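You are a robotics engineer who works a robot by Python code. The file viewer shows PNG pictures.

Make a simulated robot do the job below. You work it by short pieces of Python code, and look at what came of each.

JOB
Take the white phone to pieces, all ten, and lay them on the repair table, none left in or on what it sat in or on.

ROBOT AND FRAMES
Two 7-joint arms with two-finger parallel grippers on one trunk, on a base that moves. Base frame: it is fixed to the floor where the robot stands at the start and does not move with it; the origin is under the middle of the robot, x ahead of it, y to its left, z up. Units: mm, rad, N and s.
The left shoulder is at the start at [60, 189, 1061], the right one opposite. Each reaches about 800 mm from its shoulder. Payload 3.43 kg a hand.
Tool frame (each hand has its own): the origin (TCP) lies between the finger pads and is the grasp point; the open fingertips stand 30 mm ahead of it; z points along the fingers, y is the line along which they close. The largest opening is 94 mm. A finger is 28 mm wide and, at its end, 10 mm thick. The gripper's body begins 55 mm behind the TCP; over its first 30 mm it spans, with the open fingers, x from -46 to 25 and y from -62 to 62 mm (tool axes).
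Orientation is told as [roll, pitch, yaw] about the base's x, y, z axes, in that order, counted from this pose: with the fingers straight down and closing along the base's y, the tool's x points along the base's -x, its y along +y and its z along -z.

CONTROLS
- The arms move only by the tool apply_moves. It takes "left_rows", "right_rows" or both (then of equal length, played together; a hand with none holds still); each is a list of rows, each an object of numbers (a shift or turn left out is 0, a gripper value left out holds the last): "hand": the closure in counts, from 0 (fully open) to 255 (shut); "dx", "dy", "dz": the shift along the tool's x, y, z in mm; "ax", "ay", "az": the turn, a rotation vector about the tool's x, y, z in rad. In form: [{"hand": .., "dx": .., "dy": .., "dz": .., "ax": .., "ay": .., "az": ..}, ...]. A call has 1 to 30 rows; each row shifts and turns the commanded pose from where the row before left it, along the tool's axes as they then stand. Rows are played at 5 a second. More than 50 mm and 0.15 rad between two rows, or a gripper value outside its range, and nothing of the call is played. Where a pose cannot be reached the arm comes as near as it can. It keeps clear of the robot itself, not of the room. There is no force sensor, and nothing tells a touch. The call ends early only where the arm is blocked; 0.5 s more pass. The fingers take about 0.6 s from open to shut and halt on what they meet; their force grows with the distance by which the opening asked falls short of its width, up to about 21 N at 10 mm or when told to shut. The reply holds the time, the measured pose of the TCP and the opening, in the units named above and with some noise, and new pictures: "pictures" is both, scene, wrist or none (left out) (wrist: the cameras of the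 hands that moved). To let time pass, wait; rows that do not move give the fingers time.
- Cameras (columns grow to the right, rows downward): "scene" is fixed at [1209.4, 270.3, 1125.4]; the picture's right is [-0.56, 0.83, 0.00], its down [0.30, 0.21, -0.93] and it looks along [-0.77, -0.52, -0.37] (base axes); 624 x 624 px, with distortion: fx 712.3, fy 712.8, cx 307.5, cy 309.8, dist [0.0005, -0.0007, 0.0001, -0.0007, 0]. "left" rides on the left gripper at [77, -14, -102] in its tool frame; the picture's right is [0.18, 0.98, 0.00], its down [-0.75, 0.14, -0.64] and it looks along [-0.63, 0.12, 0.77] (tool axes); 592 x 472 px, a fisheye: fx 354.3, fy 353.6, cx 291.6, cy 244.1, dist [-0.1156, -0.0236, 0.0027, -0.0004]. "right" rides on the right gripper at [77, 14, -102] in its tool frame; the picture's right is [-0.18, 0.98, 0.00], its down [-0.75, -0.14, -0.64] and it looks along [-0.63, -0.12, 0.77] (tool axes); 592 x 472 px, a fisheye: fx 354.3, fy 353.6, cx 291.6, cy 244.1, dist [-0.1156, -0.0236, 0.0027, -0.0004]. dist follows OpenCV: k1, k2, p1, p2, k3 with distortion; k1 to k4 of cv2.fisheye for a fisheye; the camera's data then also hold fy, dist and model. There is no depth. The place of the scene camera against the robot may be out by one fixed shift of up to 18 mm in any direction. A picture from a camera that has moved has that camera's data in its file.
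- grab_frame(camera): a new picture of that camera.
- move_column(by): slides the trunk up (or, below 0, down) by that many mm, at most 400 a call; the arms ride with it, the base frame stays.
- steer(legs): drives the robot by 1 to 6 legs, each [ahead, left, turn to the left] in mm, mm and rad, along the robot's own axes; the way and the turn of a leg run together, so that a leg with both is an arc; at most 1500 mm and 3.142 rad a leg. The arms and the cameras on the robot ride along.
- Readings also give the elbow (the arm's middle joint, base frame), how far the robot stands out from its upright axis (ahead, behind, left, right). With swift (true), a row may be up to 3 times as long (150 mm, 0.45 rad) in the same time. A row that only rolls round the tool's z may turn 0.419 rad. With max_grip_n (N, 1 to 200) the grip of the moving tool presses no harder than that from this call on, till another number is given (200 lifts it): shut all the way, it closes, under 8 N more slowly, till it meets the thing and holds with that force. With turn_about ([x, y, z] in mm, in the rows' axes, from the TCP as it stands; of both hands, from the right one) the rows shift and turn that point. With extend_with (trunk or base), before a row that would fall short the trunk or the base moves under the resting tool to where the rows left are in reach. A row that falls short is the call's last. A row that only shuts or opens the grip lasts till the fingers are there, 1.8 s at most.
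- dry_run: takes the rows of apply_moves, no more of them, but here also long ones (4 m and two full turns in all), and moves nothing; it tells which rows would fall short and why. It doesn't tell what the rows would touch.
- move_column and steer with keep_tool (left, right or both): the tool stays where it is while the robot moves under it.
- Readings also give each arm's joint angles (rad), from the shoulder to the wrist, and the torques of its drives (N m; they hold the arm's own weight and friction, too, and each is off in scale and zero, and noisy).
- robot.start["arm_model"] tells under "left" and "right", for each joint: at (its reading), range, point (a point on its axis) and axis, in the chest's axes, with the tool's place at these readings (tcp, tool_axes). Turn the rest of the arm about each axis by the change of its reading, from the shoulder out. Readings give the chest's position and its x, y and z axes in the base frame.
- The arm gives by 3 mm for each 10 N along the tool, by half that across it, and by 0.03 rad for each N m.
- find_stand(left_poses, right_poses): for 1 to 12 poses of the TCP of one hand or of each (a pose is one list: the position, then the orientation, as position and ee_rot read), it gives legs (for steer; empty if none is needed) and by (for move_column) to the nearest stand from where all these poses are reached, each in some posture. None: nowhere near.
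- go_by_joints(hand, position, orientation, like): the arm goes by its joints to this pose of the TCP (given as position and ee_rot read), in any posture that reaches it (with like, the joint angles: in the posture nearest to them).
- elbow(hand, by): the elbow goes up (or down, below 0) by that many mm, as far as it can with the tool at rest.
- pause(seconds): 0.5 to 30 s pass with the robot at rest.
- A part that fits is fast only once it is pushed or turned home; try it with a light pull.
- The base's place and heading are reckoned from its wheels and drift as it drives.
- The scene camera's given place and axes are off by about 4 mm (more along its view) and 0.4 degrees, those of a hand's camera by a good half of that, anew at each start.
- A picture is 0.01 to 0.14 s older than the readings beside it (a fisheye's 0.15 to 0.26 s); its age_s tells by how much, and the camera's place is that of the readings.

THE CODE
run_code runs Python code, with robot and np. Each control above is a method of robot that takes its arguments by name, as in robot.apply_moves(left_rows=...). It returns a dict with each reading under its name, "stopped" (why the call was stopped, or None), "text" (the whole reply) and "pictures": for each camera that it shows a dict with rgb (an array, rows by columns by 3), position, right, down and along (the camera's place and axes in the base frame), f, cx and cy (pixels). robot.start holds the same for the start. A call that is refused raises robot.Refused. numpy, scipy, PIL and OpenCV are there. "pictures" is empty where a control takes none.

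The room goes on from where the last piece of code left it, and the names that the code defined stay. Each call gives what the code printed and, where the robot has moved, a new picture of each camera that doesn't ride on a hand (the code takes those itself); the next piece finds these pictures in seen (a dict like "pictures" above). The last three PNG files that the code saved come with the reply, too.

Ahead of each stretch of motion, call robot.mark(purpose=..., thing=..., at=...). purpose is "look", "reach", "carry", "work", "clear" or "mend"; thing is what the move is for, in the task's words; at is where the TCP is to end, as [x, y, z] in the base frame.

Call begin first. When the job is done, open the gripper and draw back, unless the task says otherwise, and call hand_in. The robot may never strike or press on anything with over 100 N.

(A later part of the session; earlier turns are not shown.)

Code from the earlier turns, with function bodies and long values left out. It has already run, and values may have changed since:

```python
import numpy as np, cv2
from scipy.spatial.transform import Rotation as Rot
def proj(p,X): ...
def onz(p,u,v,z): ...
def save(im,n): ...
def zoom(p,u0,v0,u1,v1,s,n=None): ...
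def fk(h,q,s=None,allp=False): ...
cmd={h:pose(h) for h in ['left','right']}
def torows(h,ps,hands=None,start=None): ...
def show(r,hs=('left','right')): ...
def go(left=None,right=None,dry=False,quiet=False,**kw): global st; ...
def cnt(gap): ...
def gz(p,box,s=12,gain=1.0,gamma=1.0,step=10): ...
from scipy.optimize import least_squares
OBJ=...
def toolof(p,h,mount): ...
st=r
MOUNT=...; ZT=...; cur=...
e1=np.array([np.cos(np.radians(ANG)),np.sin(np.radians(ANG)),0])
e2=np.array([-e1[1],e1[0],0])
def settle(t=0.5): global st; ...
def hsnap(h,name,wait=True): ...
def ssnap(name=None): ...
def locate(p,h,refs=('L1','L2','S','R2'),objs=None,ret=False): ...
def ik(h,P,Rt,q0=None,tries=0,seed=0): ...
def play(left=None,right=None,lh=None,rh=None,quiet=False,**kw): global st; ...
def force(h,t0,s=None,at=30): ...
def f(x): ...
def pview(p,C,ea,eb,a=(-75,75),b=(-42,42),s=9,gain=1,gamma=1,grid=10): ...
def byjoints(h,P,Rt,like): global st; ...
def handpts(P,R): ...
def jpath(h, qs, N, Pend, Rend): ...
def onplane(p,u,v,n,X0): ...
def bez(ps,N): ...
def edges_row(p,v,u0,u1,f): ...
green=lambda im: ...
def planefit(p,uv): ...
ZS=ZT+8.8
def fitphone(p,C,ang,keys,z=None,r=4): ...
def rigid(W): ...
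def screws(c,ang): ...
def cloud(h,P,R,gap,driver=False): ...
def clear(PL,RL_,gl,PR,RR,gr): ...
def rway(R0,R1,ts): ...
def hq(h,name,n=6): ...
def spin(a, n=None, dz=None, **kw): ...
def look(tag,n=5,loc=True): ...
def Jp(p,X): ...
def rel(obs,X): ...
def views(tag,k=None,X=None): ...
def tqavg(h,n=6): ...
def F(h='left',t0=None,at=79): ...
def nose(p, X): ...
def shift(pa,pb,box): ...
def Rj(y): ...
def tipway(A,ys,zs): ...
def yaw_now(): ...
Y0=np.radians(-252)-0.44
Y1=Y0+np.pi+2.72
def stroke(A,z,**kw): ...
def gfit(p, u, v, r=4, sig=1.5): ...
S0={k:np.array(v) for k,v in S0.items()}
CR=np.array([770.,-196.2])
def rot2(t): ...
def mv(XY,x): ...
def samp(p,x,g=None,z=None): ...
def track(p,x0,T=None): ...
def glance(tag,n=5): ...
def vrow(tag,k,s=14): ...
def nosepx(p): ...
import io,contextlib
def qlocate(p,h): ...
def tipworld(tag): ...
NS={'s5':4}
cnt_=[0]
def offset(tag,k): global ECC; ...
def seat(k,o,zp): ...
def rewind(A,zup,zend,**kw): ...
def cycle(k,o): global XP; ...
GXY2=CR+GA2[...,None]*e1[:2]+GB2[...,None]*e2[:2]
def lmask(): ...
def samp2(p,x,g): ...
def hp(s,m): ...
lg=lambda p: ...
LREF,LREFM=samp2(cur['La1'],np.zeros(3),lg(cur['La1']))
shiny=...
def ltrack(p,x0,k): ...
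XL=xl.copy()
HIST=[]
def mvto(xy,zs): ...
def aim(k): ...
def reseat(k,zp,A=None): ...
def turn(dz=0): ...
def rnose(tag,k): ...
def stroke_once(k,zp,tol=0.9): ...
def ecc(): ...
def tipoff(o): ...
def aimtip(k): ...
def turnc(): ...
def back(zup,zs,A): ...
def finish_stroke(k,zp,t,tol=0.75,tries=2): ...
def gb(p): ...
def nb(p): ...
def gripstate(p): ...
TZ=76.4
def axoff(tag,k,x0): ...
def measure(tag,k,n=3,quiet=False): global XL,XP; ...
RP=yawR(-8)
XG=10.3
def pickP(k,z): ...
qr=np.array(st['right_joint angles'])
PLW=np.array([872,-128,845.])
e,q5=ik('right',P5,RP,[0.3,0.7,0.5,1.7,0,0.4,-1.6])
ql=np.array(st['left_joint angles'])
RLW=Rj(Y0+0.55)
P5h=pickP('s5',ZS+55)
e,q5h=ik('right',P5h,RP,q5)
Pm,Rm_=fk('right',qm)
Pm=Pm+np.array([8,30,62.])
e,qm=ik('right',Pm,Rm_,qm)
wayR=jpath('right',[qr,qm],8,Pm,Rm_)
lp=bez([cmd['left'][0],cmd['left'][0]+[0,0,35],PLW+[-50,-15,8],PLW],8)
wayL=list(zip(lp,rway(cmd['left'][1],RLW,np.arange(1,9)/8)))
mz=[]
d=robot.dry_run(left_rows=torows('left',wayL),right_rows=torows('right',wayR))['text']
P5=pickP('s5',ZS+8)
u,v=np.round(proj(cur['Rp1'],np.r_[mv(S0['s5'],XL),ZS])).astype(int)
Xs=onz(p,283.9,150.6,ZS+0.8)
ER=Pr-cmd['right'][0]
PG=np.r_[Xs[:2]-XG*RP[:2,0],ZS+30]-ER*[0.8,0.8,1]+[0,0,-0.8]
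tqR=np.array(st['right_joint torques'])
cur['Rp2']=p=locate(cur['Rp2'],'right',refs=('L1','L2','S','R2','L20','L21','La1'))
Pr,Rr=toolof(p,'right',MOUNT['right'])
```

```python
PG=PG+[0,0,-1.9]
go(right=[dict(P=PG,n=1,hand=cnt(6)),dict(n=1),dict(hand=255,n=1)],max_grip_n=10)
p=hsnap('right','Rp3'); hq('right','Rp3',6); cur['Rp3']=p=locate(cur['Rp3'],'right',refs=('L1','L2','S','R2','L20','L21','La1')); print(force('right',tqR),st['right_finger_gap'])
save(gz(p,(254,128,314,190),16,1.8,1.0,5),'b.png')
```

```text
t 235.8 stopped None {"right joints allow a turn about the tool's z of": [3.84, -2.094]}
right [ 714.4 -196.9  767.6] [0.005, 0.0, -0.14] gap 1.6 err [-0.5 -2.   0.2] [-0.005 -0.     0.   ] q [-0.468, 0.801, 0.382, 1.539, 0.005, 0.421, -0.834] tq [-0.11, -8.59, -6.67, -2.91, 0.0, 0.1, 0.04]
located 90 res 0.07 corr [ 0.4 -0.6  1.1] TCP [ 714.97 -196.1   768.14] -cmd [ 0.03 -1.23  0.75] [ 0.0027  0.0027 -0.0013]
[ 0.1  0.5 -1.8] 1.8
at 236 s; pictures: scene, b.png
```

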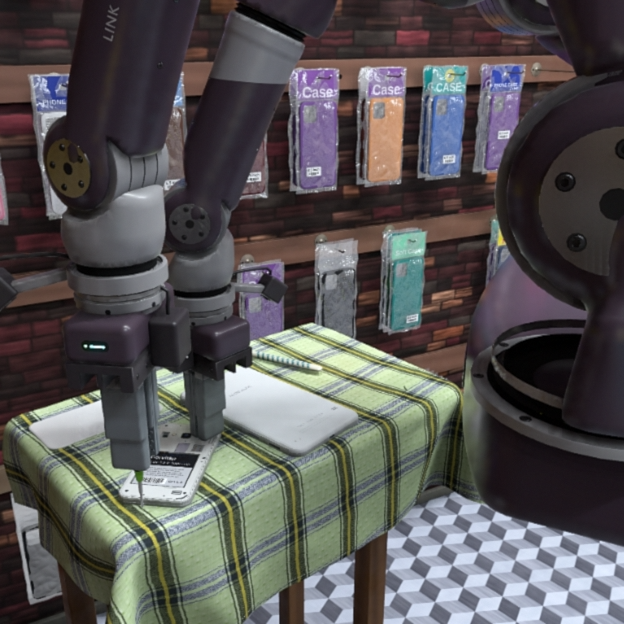

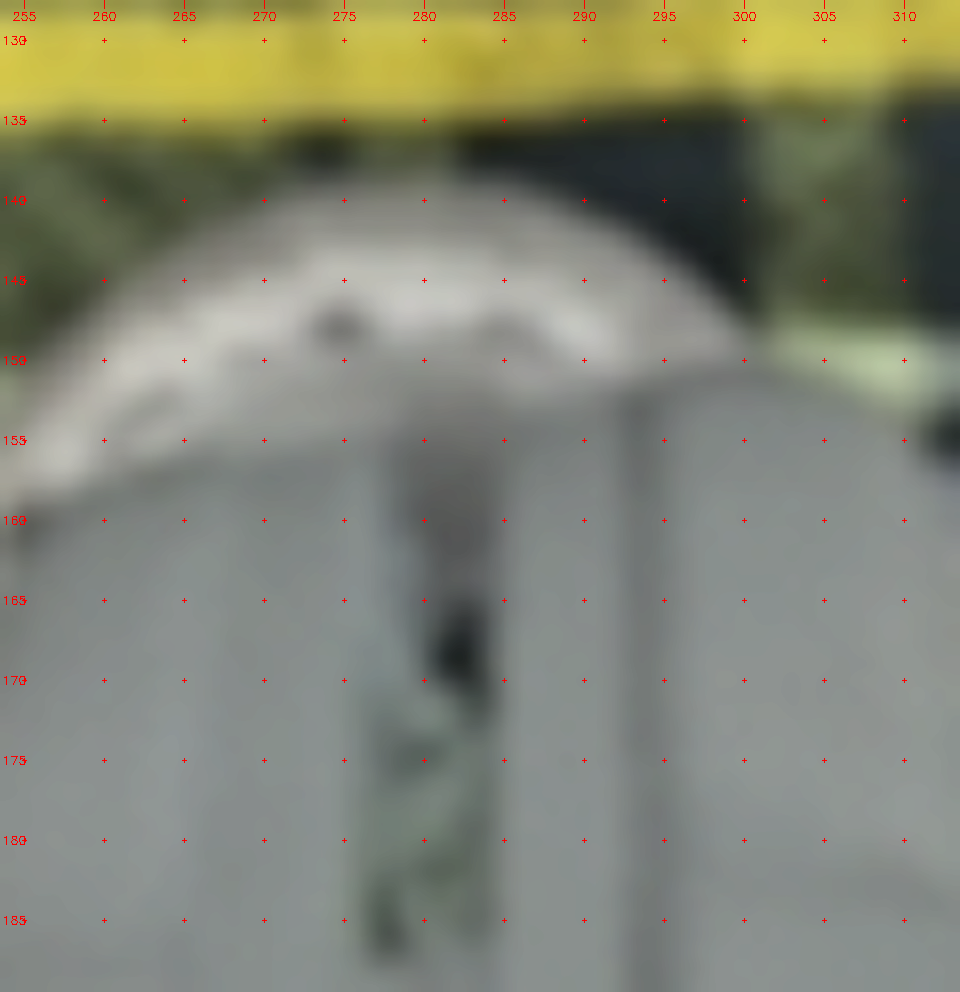

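```python
ssnap('Sp3'); hq('scene','Sp3',5)
robot.mark(purpose='carry',thing='screw',at=[595.,-309.,763.])
go(right=[dict(P=PG+[0,0,7],n=3)])
p=hsnap('right','Rp4'); hq('right','Rp4',6); cur['Rp4']=p=locate(cur['Rp4'],'right',refs=('L1','L2','S','R2','L20','L21','La1')); print(force('right',tqR),st['right_finger_gap'])
ssnap('Sp4'); hq('scene','Sp4',5)
save(gz(p,(254,120,314,190),14,1.8,1.0,5),'b.png')
save(np.hstack([gz(cur[n],(175,405,240,465),11,1.1,1,10) for n in('Sp3','Sp4')]),'a.png')
```

```text
t 237.2 stopped None {"right joints allow a turn about the tool's z of": [3.84, -2.094]}
right [ 713.9 -196.1  773.3] [0.005, 0.0, -0.14] gap 1.8 err [-1.  -1.2 -1.1] [-0.005 -0.     0.   ] q [-0.469, 0.785, 0.38, 1.548, 0.003, 0.429, -0.834] tq [-0.2, -9.82, -7.37, -2.96, 0.06, 0.09, 0.05]
located 93 res 0.08 corr [0.6 0.1 0.9] TCP [ 714.68 -195.53  773.89] -cmd [-0.25 -0.66 -0.49] [ 0.0051  0.0033 -0.0005]
[ 0.4 -0.1 -0.7] 1.8
at 238 s; pictures: scene, b.png, a.png
```

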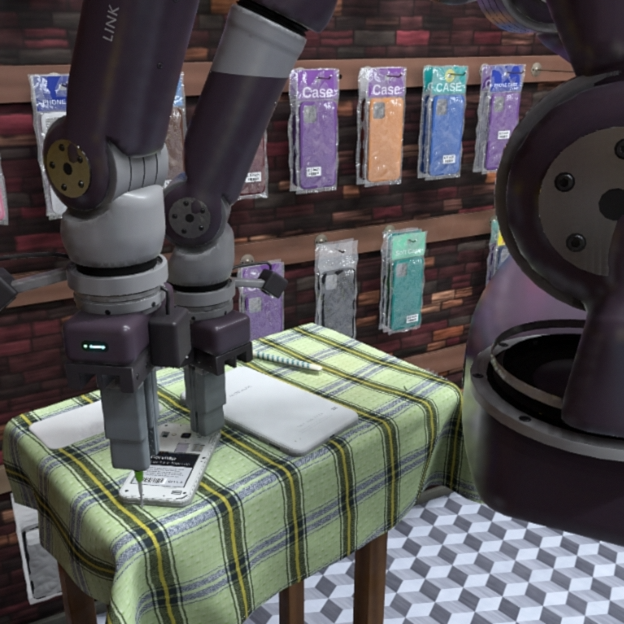

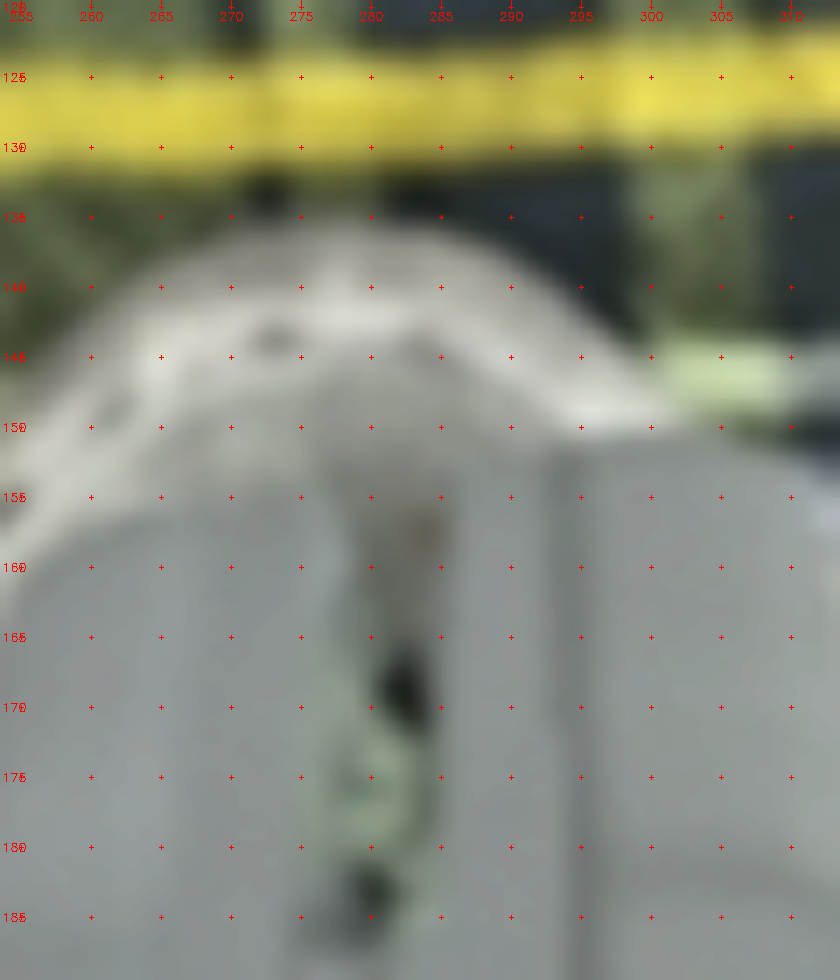

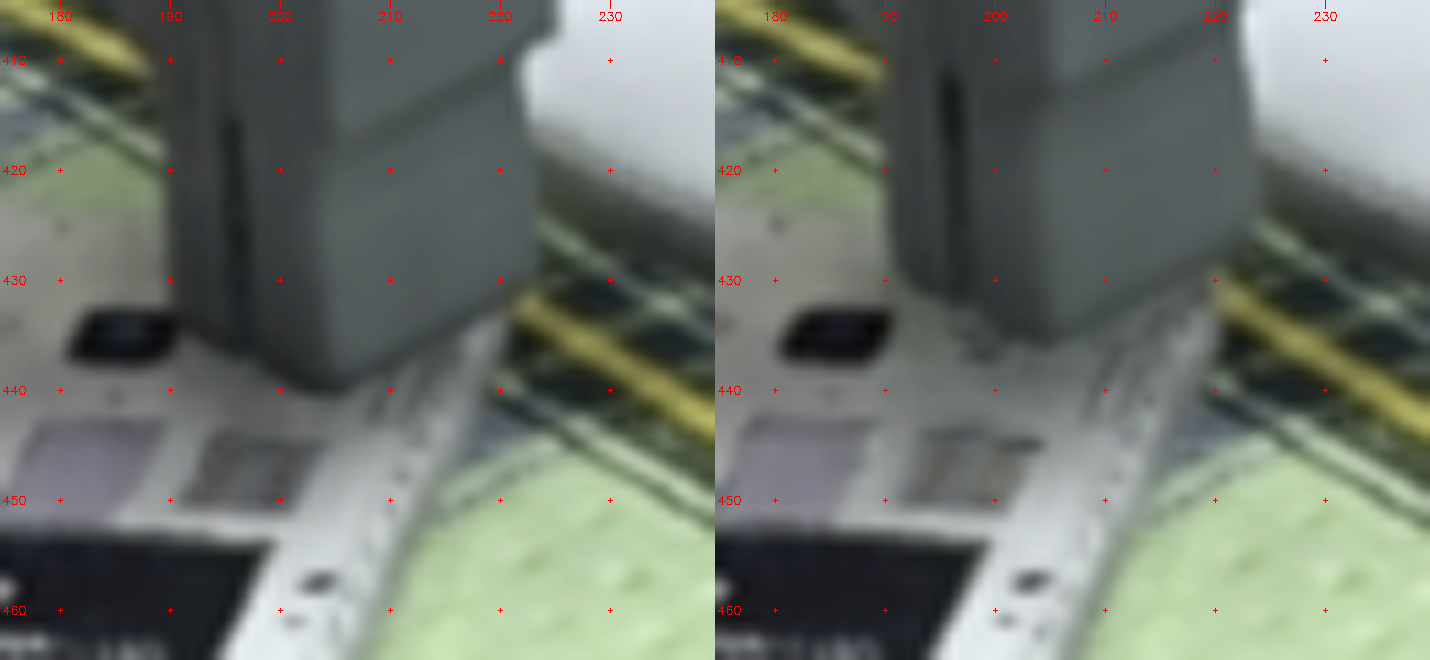

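```python
SLOT=[np.array(v) for v in((558,-298.),(570.5,-300),(583,-302),(616,-304),(629,-305.5),(642,-307))]
def arc(P0,P1,h,N):
    zt=max(P0[2],P1[2])+h
    return bez([P0,np.r_[P0[:2],zt],np.r_[0.5*(P0+P1)[:2],zt+0.3*h],np.r_[P1[:2],zt],P1],N)
PD=np.r_[SLOT[0]-8.5*RP[:2,0],ZT+30+5]
pts=arc(cmd['right'][0],PD,22,10); print(np.round(pts))
robot.mark(purpose='carry',thing='screw',at=[float(x) for x in PD-[0,0,3]])
play(right=[(p,RP) for p in pts])
REFS=('L1','L2','S','R2','L20','L21','La1')
p=hsnap('right','Rp5'); hq('right','Rp5',6); cur['Rp5']=p=locate(cur['Rp5'],'right',refs=REFS); print(st['right_finger_gap'])
save(gz(p,(254,120,314,190),14,1.3,1.0,5),'b.png'); save(zoom(p,0,0,592,472,2),'a.png')
```

```text
[[ 714. -196.  779.]
 [ 707. -201.  785.]
 [ 692. -211.  791.]
 [ 669. -227.  795.]
 [ 641. -247.  796.]
 [ 613. -267.  793.]
 [ 590. -283.  788.]
 [ 575. -293.  780.]
 [ 568. -298.  771.]
 [ 566. -299.  765.]]
t 240.7 stopped None {"right joints allow a turn about the tool's z of": [4.189, -1.745]}
right [ 566.5 -299.3  764.5] [0.005, 0.0, -0.14] gap 1.8 err [ 0.1 -0.1 -0.2] [-0.005 -0.     0.   ] q [-0.063, 0.909, 0.323, 1.375, 0.002, 0.536, -1.237] tq [-0.06, -10.54, -7.56, -3.57, 0.05, 0.03, 0.04]
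no match
1.8
at 241 s; pictures: scene, b.png, a.png
```

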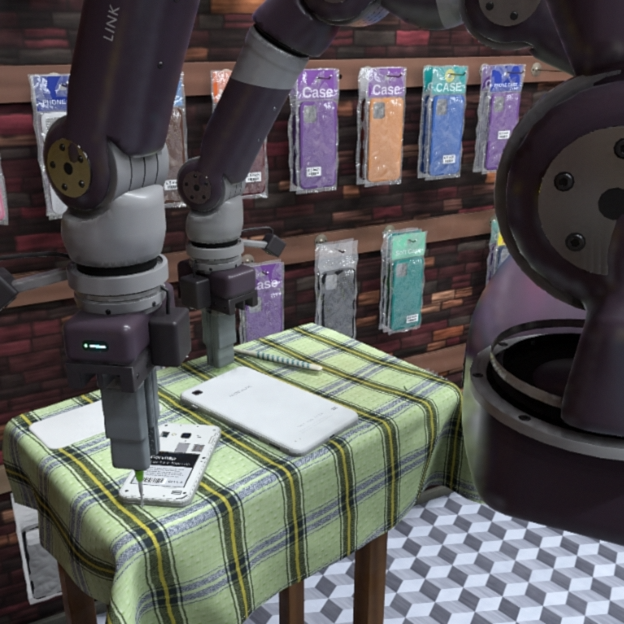

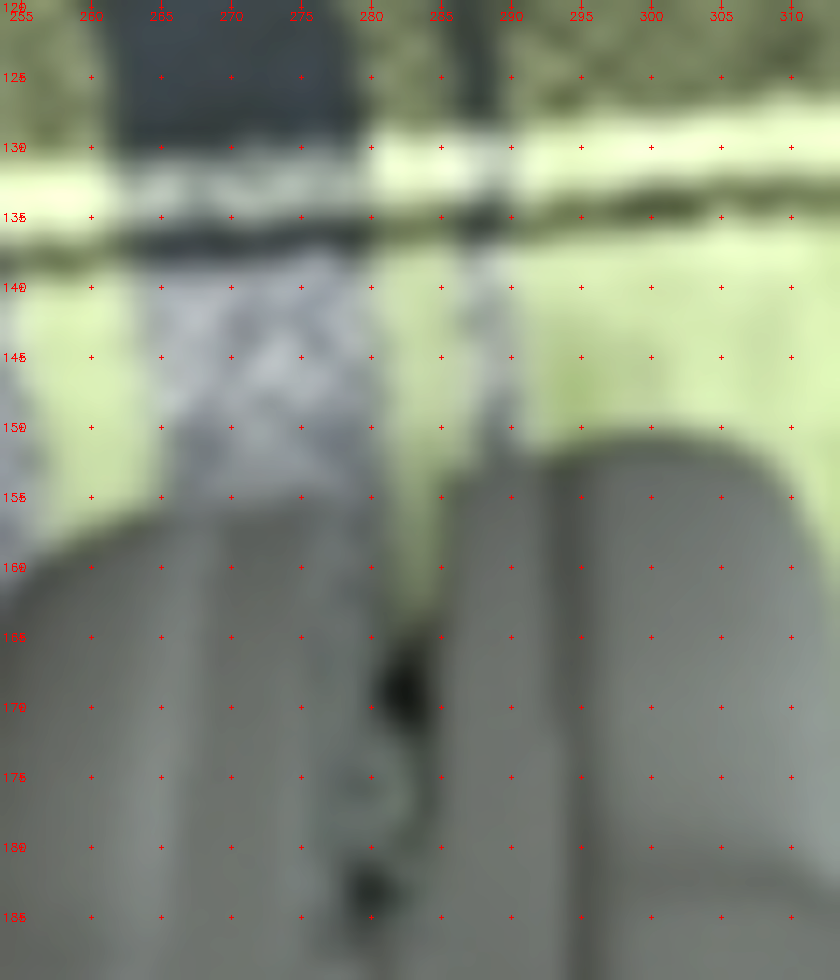

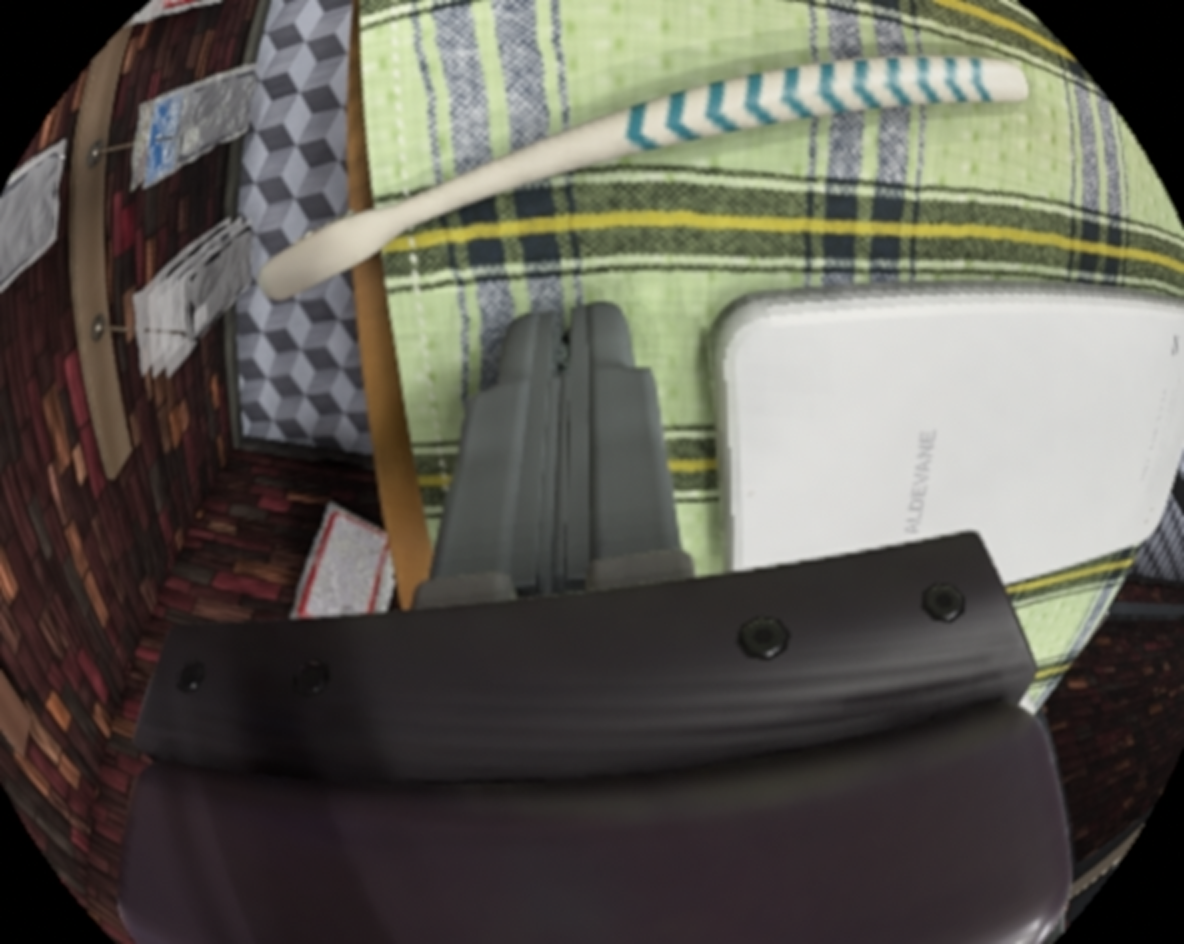

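```python
SLOT=[s+[0,6] for s in SLOT]
PD=np.r_[SLOT[0]-8.5*RP[:2,0],ZT+30+1.9]
go(right=[dict(P=PD+[0,0,1.5],n=2),dict(P=PD,n=1)],quiet=True); print(force('right',tqR)); show(st,['right'])
robot.mark(purpose='clear',thing='screw',at=[float(x) for x in PD+[8,0,25]])
go(right=[dict(hand=cnt(7.5),n=1),dict(P=PD+[0,0,8],n=2),dict(P=PD+[6,0,25],n=2)],quiet=True)
p=hsnap('right','Rp6'); p=hq('right','Rp6',6)
save(gz(p,(250,90,320,170),13,1.1,1.0,5),'b.png'); print(proj(p,np.r_[SLOT[0],ZT]))
ssnap('Sp6'); hq('scene','Sp6',5); save(gz(cur['Sp6'],(185,330,265,385),14,1.0,1,10),'a.png'); print(proj(cur['S'],np.r_[SLOT[0],ZT]))
```

```text
[ 0.1 -0.5  1. ]
t 242.1 stopped None {"right joints allow a turn about the tool's z of": [4.189, -1.745]}
right [ 566.6 -292.   762.4] [0.006, 0.001, -0.14] gap 1.8 err [0.2 1.2 0.8] [-0.006  0.001  0.   ] q [-0.065, 0.899, 0.337, 1.395, 0.002, 0.513, -1.236] tq [0.1, -10.32, -7.86, -3.7, 0.07, -0.06, 0.0]
[280.41499997 129.66281458]
[228.57269282 364.96432574]
at 245 s; pictures: scene, b.png, a.png
```

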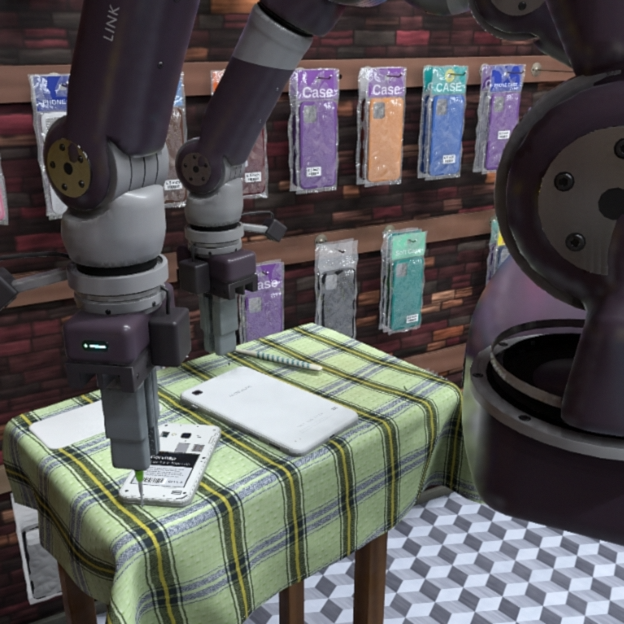

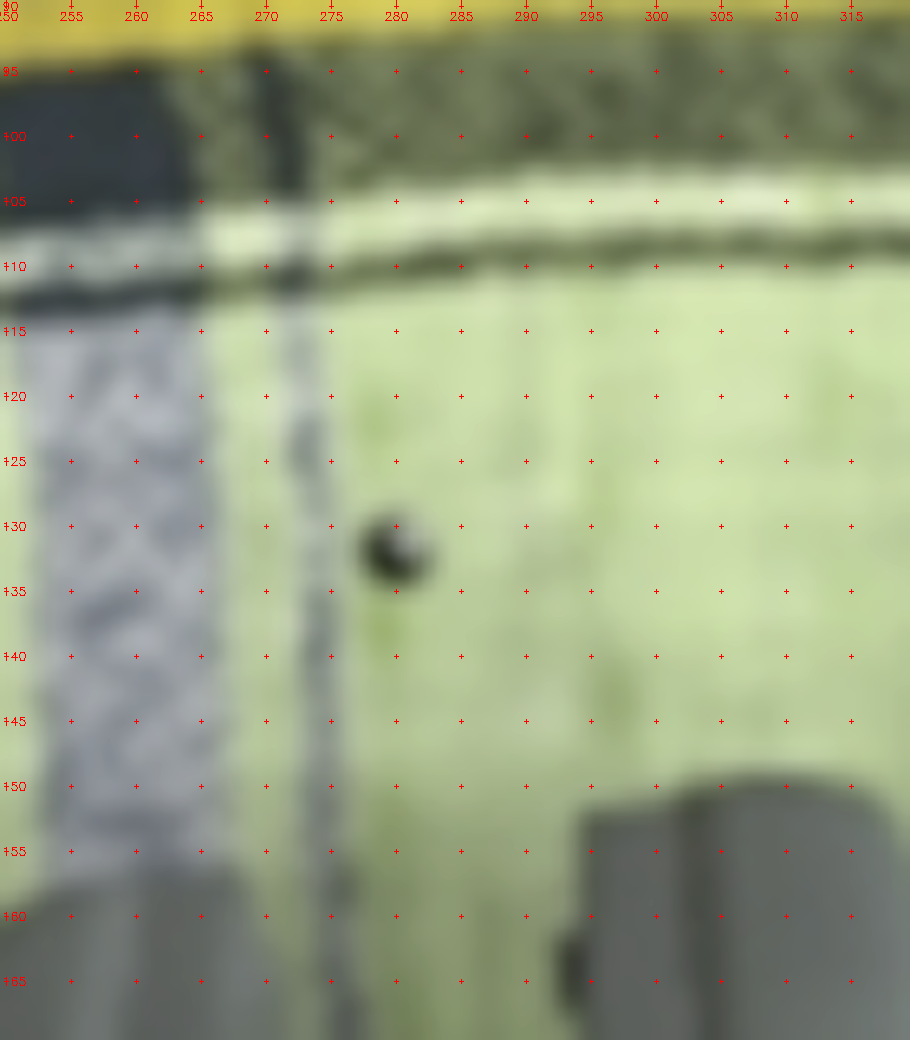

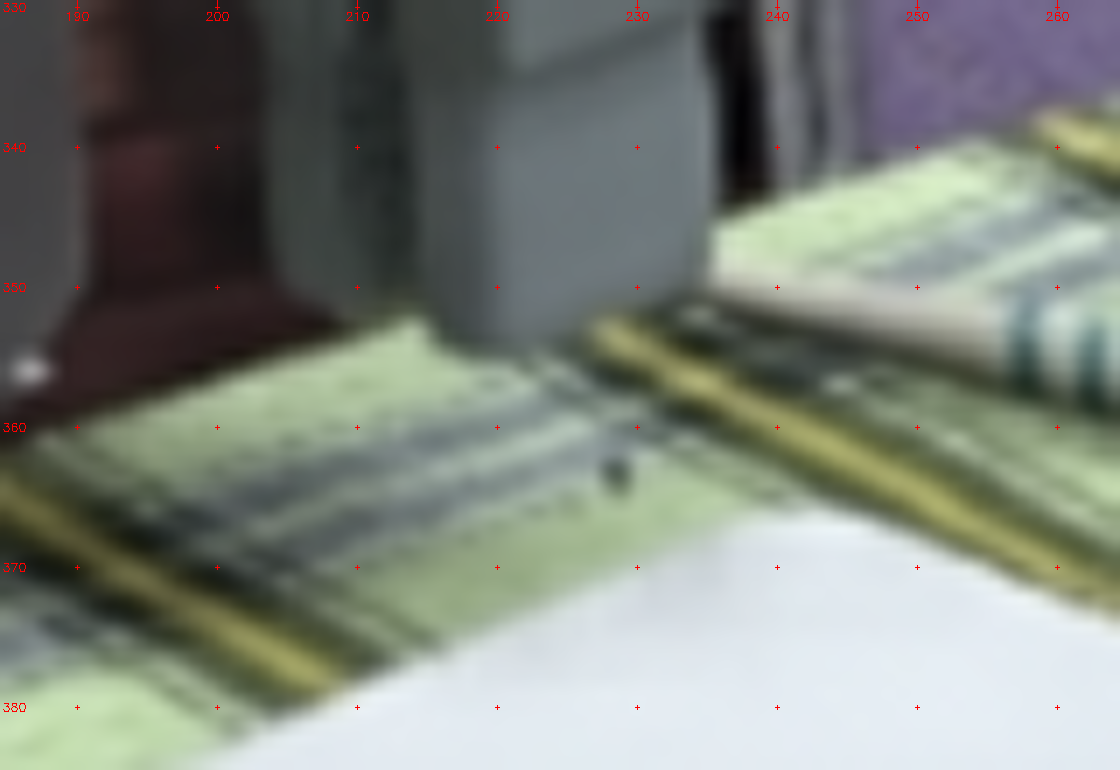

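```python
def ltrack6(p,x0,k):
    # phone pose (x,y,turn) plus the camera's height and tilt against the phone
    g=lg(p); m=cv2.erode(((samp2(p,x0,g)[1]*LREFM)>0.99).astype(np.uint8),np.ones((7,7))).astype(np.float32)*(~shiny)
    w=m*np.exp(-np.hypot(*(GXY2-S0[k]).transpose(2,0,1))/110); T=hp(LREF,m); kk=m[::2,::2]>0
    Pl,Rl=toolof(p,'left',MOUNT['left']); ax=Pl+Rl@[0,0,TZ]
    def cam(y):
        Q=Rot.from_rotvec([y[4]*0.01,y[5]*0.01,0]).as_matrix(); q=dict(p); q['position']=ax+Q@(p['position']-ax)+[0,0,y[3]]
        for n in('right','down','along'): q[n]=Q@p[n]
        return q
    sc=np.array([1,1,.02])
    f=lambda y:np.r_[((hp(samp2(cam(y),y[:3]*sc,g)[0],m)-T)*w)[::2,::2][kk],0.02*y[3],0.06*y[4:]]
    s=least_squares(f,np.r_[x0/sc,0,0,0],jac=lambda y:np.array([(f(y+d)-f(y-d))/0.3 for d in np.eye(6)*0.15]).T,loss='soft_l1',f_scale=0.02,max_nfev=20)
    x=s.x[:3]*sc; return np.r_[ax[:2]-mv(S0[k],x),ax[2]+s.x[3]-ZS],x,float(np.sqrt(np.mean(s.fun**2))),int(kk.sum()),s.x[3:]
import time; t0=time.time()
for h in HIST[-9:]+[('a3','s5',0,0,np.zeros(3)),('a7','s5',0,0,np.array([0,0.3,0.01])),('a5','s5',0,0,np.array([0,0.3,0.01]))]:
    o,x,r,n,y=ltrack6(cur['L'+h[0]],h[4],'s5'); print(h[0],o.round(2),np.round(h[3],2),round(r,3),n,y.round(2))
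print(time.time()-t0)
ssnap('Sq0'); hq('scene','Sq0',5); x,r=track(cur['Sq0'],XL); x,r=track(cur['Sq0'],x); print(XL,x,r)
```

```text
c4s [0.05 0.69 1.34] [-0.12  0.61  0.15] 0.024 7044 [0.19 0.63 1.02]
c4u [-0.64  0.82  6.17] [-0.61  0.97  4.48] 0.022 7116 [ 0.69 -0.01  0.61]
e1 [-0.27 -2.44  1.29] [-0.43 -2.5   0.02] 0.025 6949 [0.27 0.52 1.09]
e2 [-0.26 -2.23  1.3 ] [-0.51 -2.37  0.12] 0.024 6959 [0.18 0.76 1.37]
c5s [-0.27 -0.95  1.88] [-0.44 -1.08  0.98] 0.024 7004 [-0.09  0.16  0.62]
c5u [ 0.82 -1.76  6.75] [ 0.6  -1.86  5.73] 0.025 7010 [0.02 0.35 0.85]
c6s [-0.62 -0.83  1.28] [ 0.45 -0.3   2.49] 0.024 7010 [0.06 0.46 0.94]
c6s [-0.62 -0.83  1.28] [-0.82 -0.96  1.22] 0.024 7010 [0.06 0.46 0.94]
c6u [-0.05 -1.49  6.17] [-0.4  -1.81  6.85] 0.026 7033 [-0.68  0.48  0.59]
a3 [-0.17 -0.46  1.16] 0 0.021 7057 [0.22 0.58 1.28]
a7 [-1.84 -2.31  1.11] 0 0.023 7033 [0.53 1.09 1.65]
a5 [-0.61 -1.23  1.8 ] 0 0.025 6749 [1.04 0.9  1.65]
12.883840560913086
[-0.55558733  2.30714947  0.13315528] [-0.54644114  2.29205532  0.12799277] 0.02506279945373535
at 245 s; pictures: none, as the robot has not moved
```

```python
XL=x.copy(); XP=XL.copy()
OBJ['phone2']=mv(CR+np.array([[a,b] for a,b in((-75,-41),(-75,41),(75,41),(75,-41))])@np.array([e1[:2],e2[:2]]),XL)
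YB=np.radians(-252)-0.44; SHIFT={'s1':0.22,'s2':0.31,'s3':0.09,'s4':0.16,'s5':0,'s6':0.08}
def setk(k):
    global Y0,Y1
    Y0=YB+SHIFT[k]; Y1=Y0+np.pi+2.72; NS.setdefault(k,0)
def qlocate(p,h):
    b=io.StringIO()
    with contextlib.redirect_stdout(b): q=locate(p,h,refs=REFS)
    t=b.getvalue().split(); q['nloc']=int(t[1]) if t[0]=='located' else 0; return q
def measure(tag,k,n=3,quiet=False):
    global XL,XP
    hsnap('left','L'+tag,False); hq('left','L'+tag,n); ssnap('S'+tag); cur['L'+tag]=p=qlocate(cur['L'+tag],'left')
    o,XL,r,npx=axoff(tag,k,XL); XP=XL.copy(); t=gripstate(p); err=np.r_[mv(S0[k],XL)+o[:2],o[2]+ZS+TZ]-cmd['left'][0]
    HIST.append((tag,k,cmd['left'][0].copy(),o.copy(),XL.copy(),t[:2].copy(),err,r))
    if not quiet: print(tag,'axis-screw',o.round(2),'tip',tipoff(o).round(2),'err',err.round(2),'in hand',t.round(2),'fit',round(r,3),npx,p['nloc'])
    return o
def vrow(tag,k,s=13):
    X=np.r_[mv(S0[k],XL),ZS]; ims=[]
    for c in 'LS':
        p=cur[c+tag]; u,v=(291,138) if c=='L' else np.round(proj(p,X)).astype(int); hw=11
        ims.append(gz(p,(u-hw,v-hw+(-4 if c=='S' else 3),u+hw,v+hw+(-4 if c=='S' else 3)),s,1.15,1,5))
    return np.vstack(ims)
k='s1'; setk(k); BIAS=np.array([0.,0.])
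PH1=np.r_[aimtip(k),ZS+TZ+4.5]
pts=bez([cmd['left'][0],np.r_[PH1[:2],845],PH1+[0,0,8],PH1],7); Rs=rway(cmd['left'][1],Rj(Y0),np.arange(1,8)/5)
robot.mark(purpose='reach',thing='second screw',at=[float(x) for x in PH1])
play(left=list(zip(pts,Rs))+[(PH1,Rj(Y0))])
o=measure('s1h',k); save(vrow('s1h',k,18),'v.png'); save(zoom(cur['Ls1h'],0,0,592,472,2),'a.png'); tqF=np.array(st['left_joint torques'])
```

```text
t 246.2 stopped None {"left joints allow a turn about the tool's z of": [0.0, -5.934]}
left [ 806.1 -148.2  819.7] [-0.001, 0.001, 1.664] gap 11.1 err [-0.6 -1.5  0.3] [0.001 0.001 0.001] q [-0.271, 0.349, 0.689, 1.698, -0.002, 0.401, -2.906] tq [0.09, -11.58, -8.63, -1.94, 0.05, -0.11, 0.04]
s1h axis-screw [-1.79 -2.35  5.95] tip [-1.25 -1.43] err [-0.87 -0.93  1.45] in hand [-0.91 -0.63 76.5 ] fit 0.026 7165 203
at 246 s; pictures: scene, v.png, a.png
```

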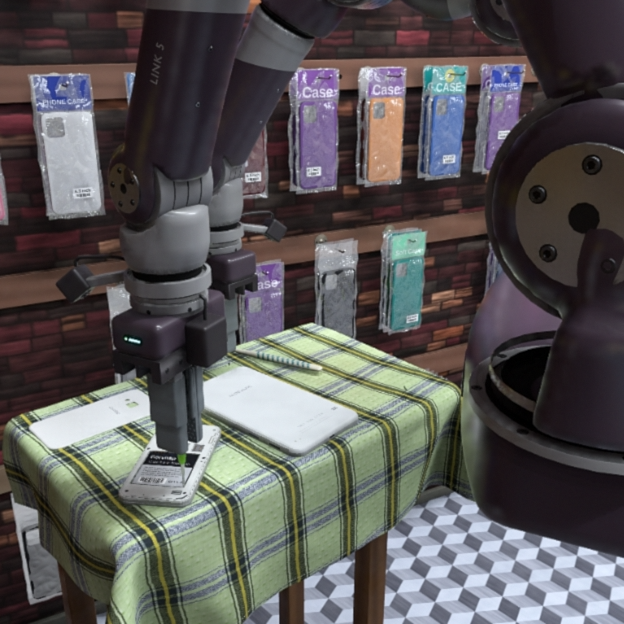

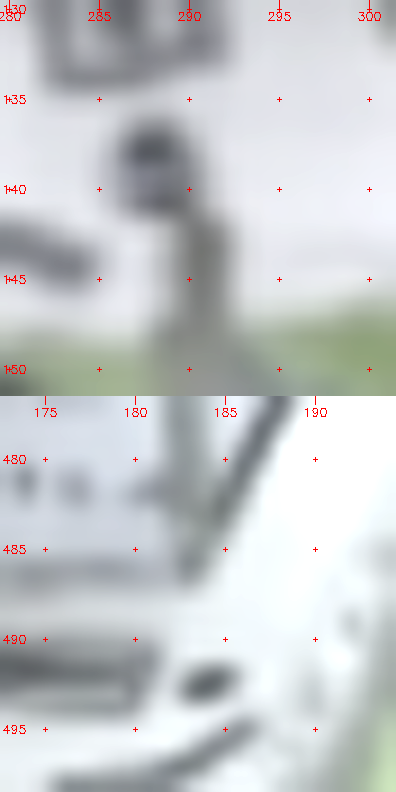

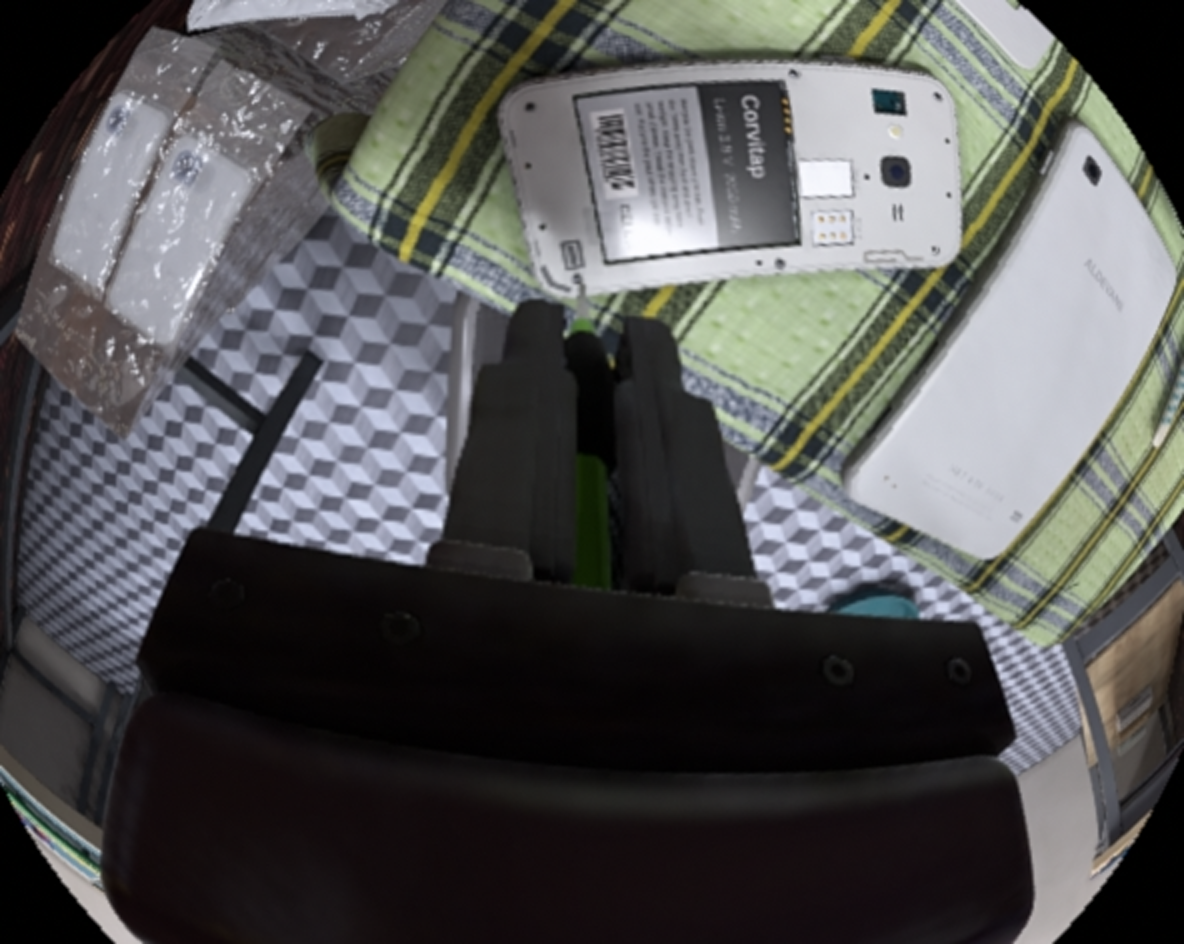

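```python
def fixS0(k,tag,u,v,w=0.7):
    p=cur['L'+tag]; X=onz(p,u,v,ZS)[:2]; d=X-mv(S0[k],XL); print('predicted',proj(p,np.r_[mv(S0[k],XL),ZS]).round(1),'shift',d.round(2)); S0[k]=S0[k]+w*rot2(-XL[2])@d
fixS0('s1','s1h',287.8,138.9)
ERR={}
def bias(k):
    e=[h[6][:2] for h in HIST if h[1]==k and len(h)>6 and h[7]<0.04]
    return -(np.sum(e,0)+2*np.array([-0.8,0.0]))/(len(e)+2)
def aim(k): return mv(S0[k],XL)+bias(k)
def zpress(k): return ZS+TZ-1.75+0.22*min(NS[k],7)
def seatrows(k,A,z0):
    zp=zpress(k); return [(np.r_[A,z],Rj(Y0)) for z in((z0+zp+1.5)/2,zp+1.5,zp,zp)]
def run(k,nmax,total=8,tol=0.85):
    # starts with the tip hovering or seated at Y0; ends seated at Y0, or hovering at Y1 after the last stroke
    ims=[]
    for i in range(nmax):
        cnt_[0]+=1; t='c%d'%cnt_[0]
        o=measure(t+'s',k); d=tipoff(o)
        for j in range(2):
            if np.hypot(*d)<=tol+0.1*j: break
            P,R=cmd['left']; zp=zpress(k); A=0.65*aimtip(k)+0.35*(P[:2]-d)
            play(left=[(np.r_[P[:2],zp+3.6],R),(np.r_[A,zp+3.6],R)]+[(np.r_[A,z],R) for z in(zp+1.6,zp,zp)],quiet=True)
            o=measure(t+'s',k); d=tipoff(o); print('   reseated')
        ims.append(vrow(t+'s',k,9))
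        if np.hypot(*d)>tol+0.25 or HIST[-1][7]>0.045: print('stop: not centred'); break
        f0=force('left',tqF,at=77)
        turnc(); NS[k]+=1
        if st['stopped']: print(st['stopped']); break
        f1=force('left',tqF,at=77); settle(); o=measure(t+'e',k,quiet=True); ims.append(vrow(t+'e',k,9))
        print('  stroke',NS[k],'F',f0[2],f1[2],'end tip',tipoff(o).round(2),'z',o[2].round(2),'in hand',HIST[-1][5].round(2),'phone',XL.round(2),'t',st['clock'])
        P,R=cmd['left']; zu=zpress(k)+5.5
        if NS[k]>=total: break
        way=[(np.r_[P[:2],zu],R)]+[(np.r_[P[:2],zu],Rj(y)) for y in np.linspace(Y1,Y0,15)[1:]]+seatrows(k,aimtip(k),zu)
        play(left=way,quiet=True)
        if st['stopped']: print(st['stopped']); break
    save(np.hstack(ims),'v.png')
print(zpress(k),aimtip(k))
robot.mark(purpose='work',thing='second screw',at=[float(x) for x in np.r_[aimtip(k),zpress(k)]])
play(left=seatrows(k,aimtip(k),cmd['left'][0][2]),quiet=True)
run(k,2)
```

```text
predicted [287.4 139.3] shift [-0.15 -0.3 ]
813.192937184309 [ 807.74384612 -146.1940649 ]
c5s axis-screw [-1.7  -1.57 -0.49] tip [-1.23 -0.6 ] err [-1.83 -1.01  1.26] in hand [-0.97 -0.57 76.51] fit 0.027 7117 194
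c5s axis-screw [ 0.17 -0.55 -0.17] tip [0.67 0.45] err [-0.69 -0.26  1.58] in hand [-1.   -0.6  76.52] fit 0.026 7143 182
   reseated
  stroke 1 F -5.6 -6.1 end tip [-1.04  0.37] z -0.77 in hand [-1.01 -0.62] phone [-0.11  2.73  0.11] t 252.0
c6s axis-screw [-0.34 -1.01  0.24] tip [ 0.12 -0.07] err [-0.46 -0.6   1.77] in hand [-0.94 -0.55 76.51] fit 0.027 7131 174
  stroke 2 F -5.4 -6.1 end tip [-0.17  0.25] z -0.15 in hand [-1.   -0.64] phone [-0.3   2.6   0.11] t 259.6
at 264 s; pictures: scene, v.png
```

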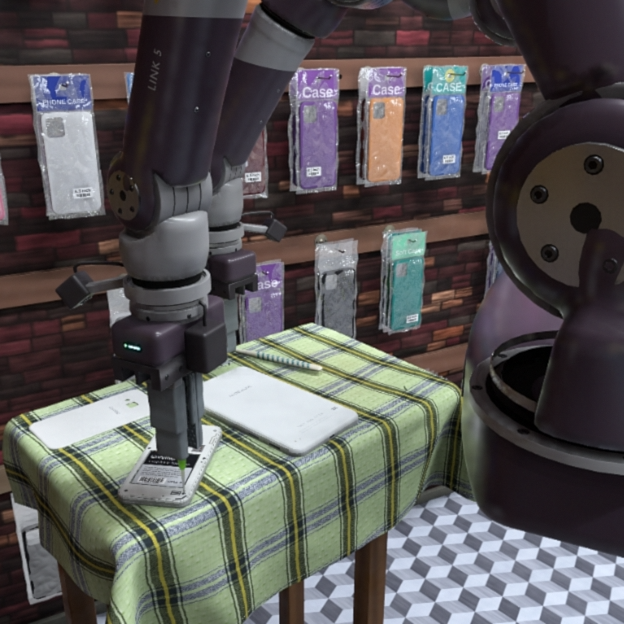

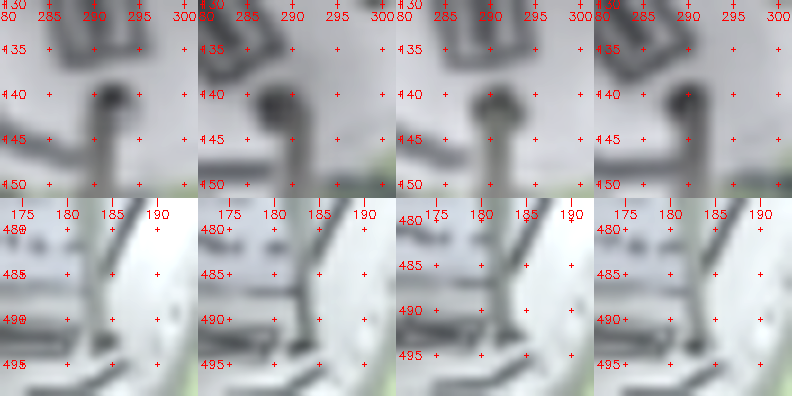

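```python
def zpress(k): return ZS+TZ-1.5+0.22*min(NS[k],7)
run(k,3)
```

```text
c7s axis-screw [-1.41 -0.41 -0.35] tip [-0.96  0.48] err [-1.84  0.24  0.96] in hand [-0.9  -0.54 76.47] fit 0.026 7144 184
c7s axis-screw [-0.76 -0.26  0.21] tip [-0.29  0.64] err [-1.59  0.5   1.27] in hand [-0.9  -0.56 76.5 ] fit 0.026 7149 186
   reseated
  stroke 3 F -4.5 -7.5 end tip [-0.67  0.92] z 0.07 in hand [-1.01 -0.39] phone [-0.27  2.86  0.1 ] t 268.5
c8s axis-screw [-0.43 -0.79 -0.29] tip [-0.25  0.07] err [-1.4   0.37  0.55] in hand [-0.88 -0.26 76.44] fit 0.025 7142 190
  stroke 4 F -4.2 -6.1 end tip [0.64 0.1 ] z 0.31 in hand [-1.1  -0.41] phone [-0.47  2.33  0.1 ] t 276.1
c9s axis-screw [-0.19 -1.26  1.04] tip [ 0.08 -0.4 ] err [-1.    0.04  1.66] in hand [-0.88 -0.36 76.37] fit 0.026 7142 190
  stroke 5 F -1.8 -0.7 end tip [ 1.94 -0.27] z -0.89 in hand [-1.08 -0.43] phone [-1.44  1.36  0.14] t 283.7
at 288 s; pictures: scene, v.png
```

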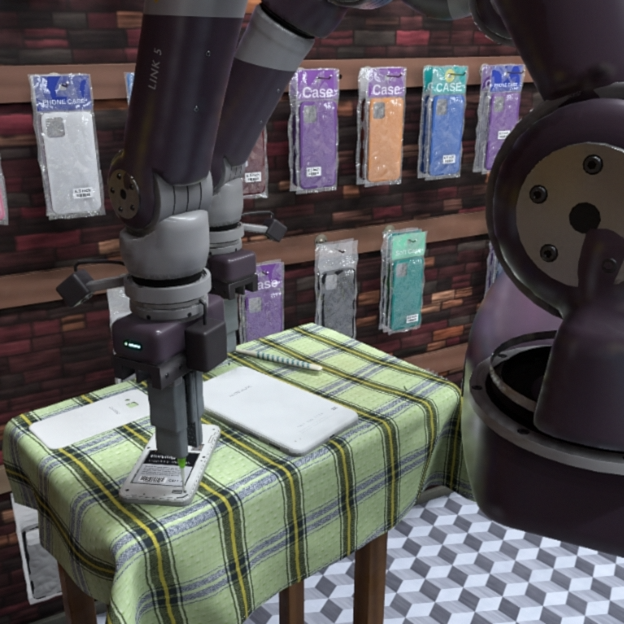

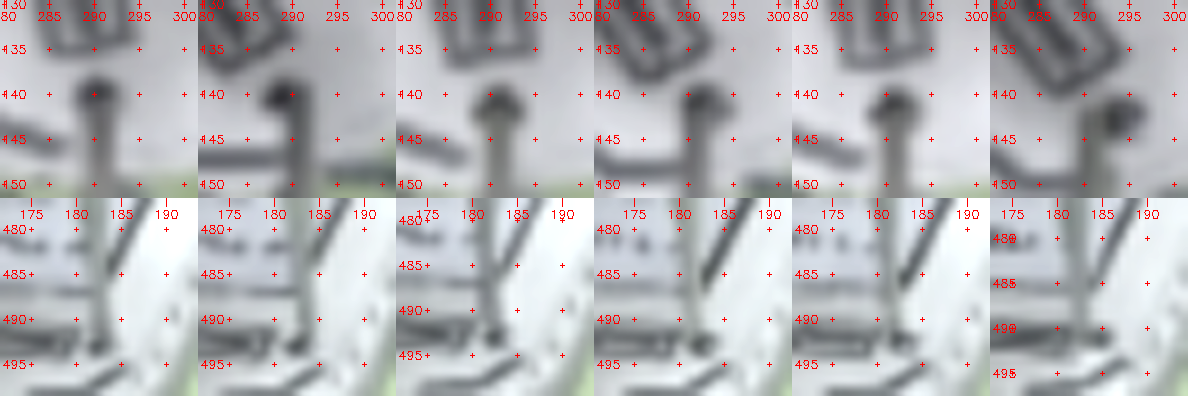

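```python
NS['s1']=4
def zpress(k): return ZS+TZ-2.1+0.19*min(NS[k],7)
def run(k,nmax,total=8,tol=0.85):
    # starts with the tip seated at Y0; ends seated at Y0, or still on the head at Y1 after the last stroke
    ims=[]
    for i in range(nmax):
        cnt_[0]+=1; t='c%d'%cnt_[0]
        o=measure(t+'s',k,quiet=True); d=tipoff(o)
        for j in range(2):
            if np.hypot(*d)<=tol+0.1*j: break
            print('   off by',d.round(2),'- reseat')
            P,R=cmd['left']; zp=zpress(k); A=0.65*aimtip(k)+0.35*(P[:2]-d)
            play(left=[(np.r_[P[:2],zp+4.2],R),(np.r_[A,zp+4.2],R)]+[(np.r_[A,z],R) for z in(zp+1.8,zp,zp)],quiet=True)
            o=measure(t+'s',k,quiet=True); d=tipoff(o)
        ims.append(vrow(t+'s',k,9)); z0=o[2]
        if np.hypot(*d)>tol+0.25 or HIST[-1][7]>0.045: print('stop: not centred',d,HIST[-1][7]); break
        f0=force('left',tqF,at=77)
        P,R=cmd['left']; P=np.r_[P[:2],min(P[2],zpress(k))]; e=ecc(); e=e if np.hypot(*e[:2])>0.55 else e*0; T=P+R@e
        play(left=[(T-Rj(y)@e,Rj(y)) for y in np.linspace(Y0,Y1,15)[1:]],quiet=True,swift=True)
        if st['stopped']: print(st['stopped']); break
        f1=force('left',tqF,at=77); settle(); o=measure(t+'e',k,quiet=True); ims.append(vrow(t+'e',k,9)); de=tipoff(o)
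        ok=np.hypot(*de)<1.55; NS[k]+=1 if ok else 0
        print(k,'stroke',NS[k],'' if ok else 'SLIPPED','seat',d.round(2),'end',de.round(2),'F',f0[2],f1[2],'z',z0.round(2),o[2].round(2),'in hand',HIST[-1][5].round(2),'phone',XL.round(2),'fit',round(HIST[-1][7],3),'t',st['clock'])
        P,R=cmd['left']; zu=zpress(k)+6
        if NS[k]>=total: break
        way=[(np.r_[P[:2],zu],R)]+[(np.r_[P[:2],zu],Rj(y)) for y in np.linspace(Y1,Y0,15)[1:]]+seatrows(k,aimtip(k),zu)
        play(left=way,quiet=True)
        if st['stopped']: print(st['stopped']); break
    save(np.hstack(ims),'v.png')
run(k,4)
```

```text
s1 stroke 5  seat [ 0.26 -0.65] end [-0.98  0.11] F -4.3 -9.0 z 0.73 0.25 in hand [-0.77 -0.39] phone [-1.49  0.72  0.12] fit 0.03 t 291.2
s1 stroke 5 SLIPPED seat [-0.02  0.23] end [2.01 0.18] F -2.9 -2.8 z 1.18 -1.89 in hand [-0.85 -0.32] phone [ 0.65 -1.86  0.19] fit 0.027 t 298.9
s1 stroke 5 SLIPPED seat [0.64 0.08] end [ 1.98 -0.08] F -4.8 -0.3 z 0.56 -0.79 in hand [-0.82 -0.41] phone [ 0.22 -2.73  0.23] fit 0.026 t 306.7
s1 stroke 6  seat [ 0.29 -0.22] end [-0.84 -0.09] F -4.8 -5.5 z 0.65 0.74 in hand [-0.73 -0.38] phone [ 0.34 -2.91  0.21] fit 0.027 t 314.5
at 319 s; pictures: scene, v.png
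```

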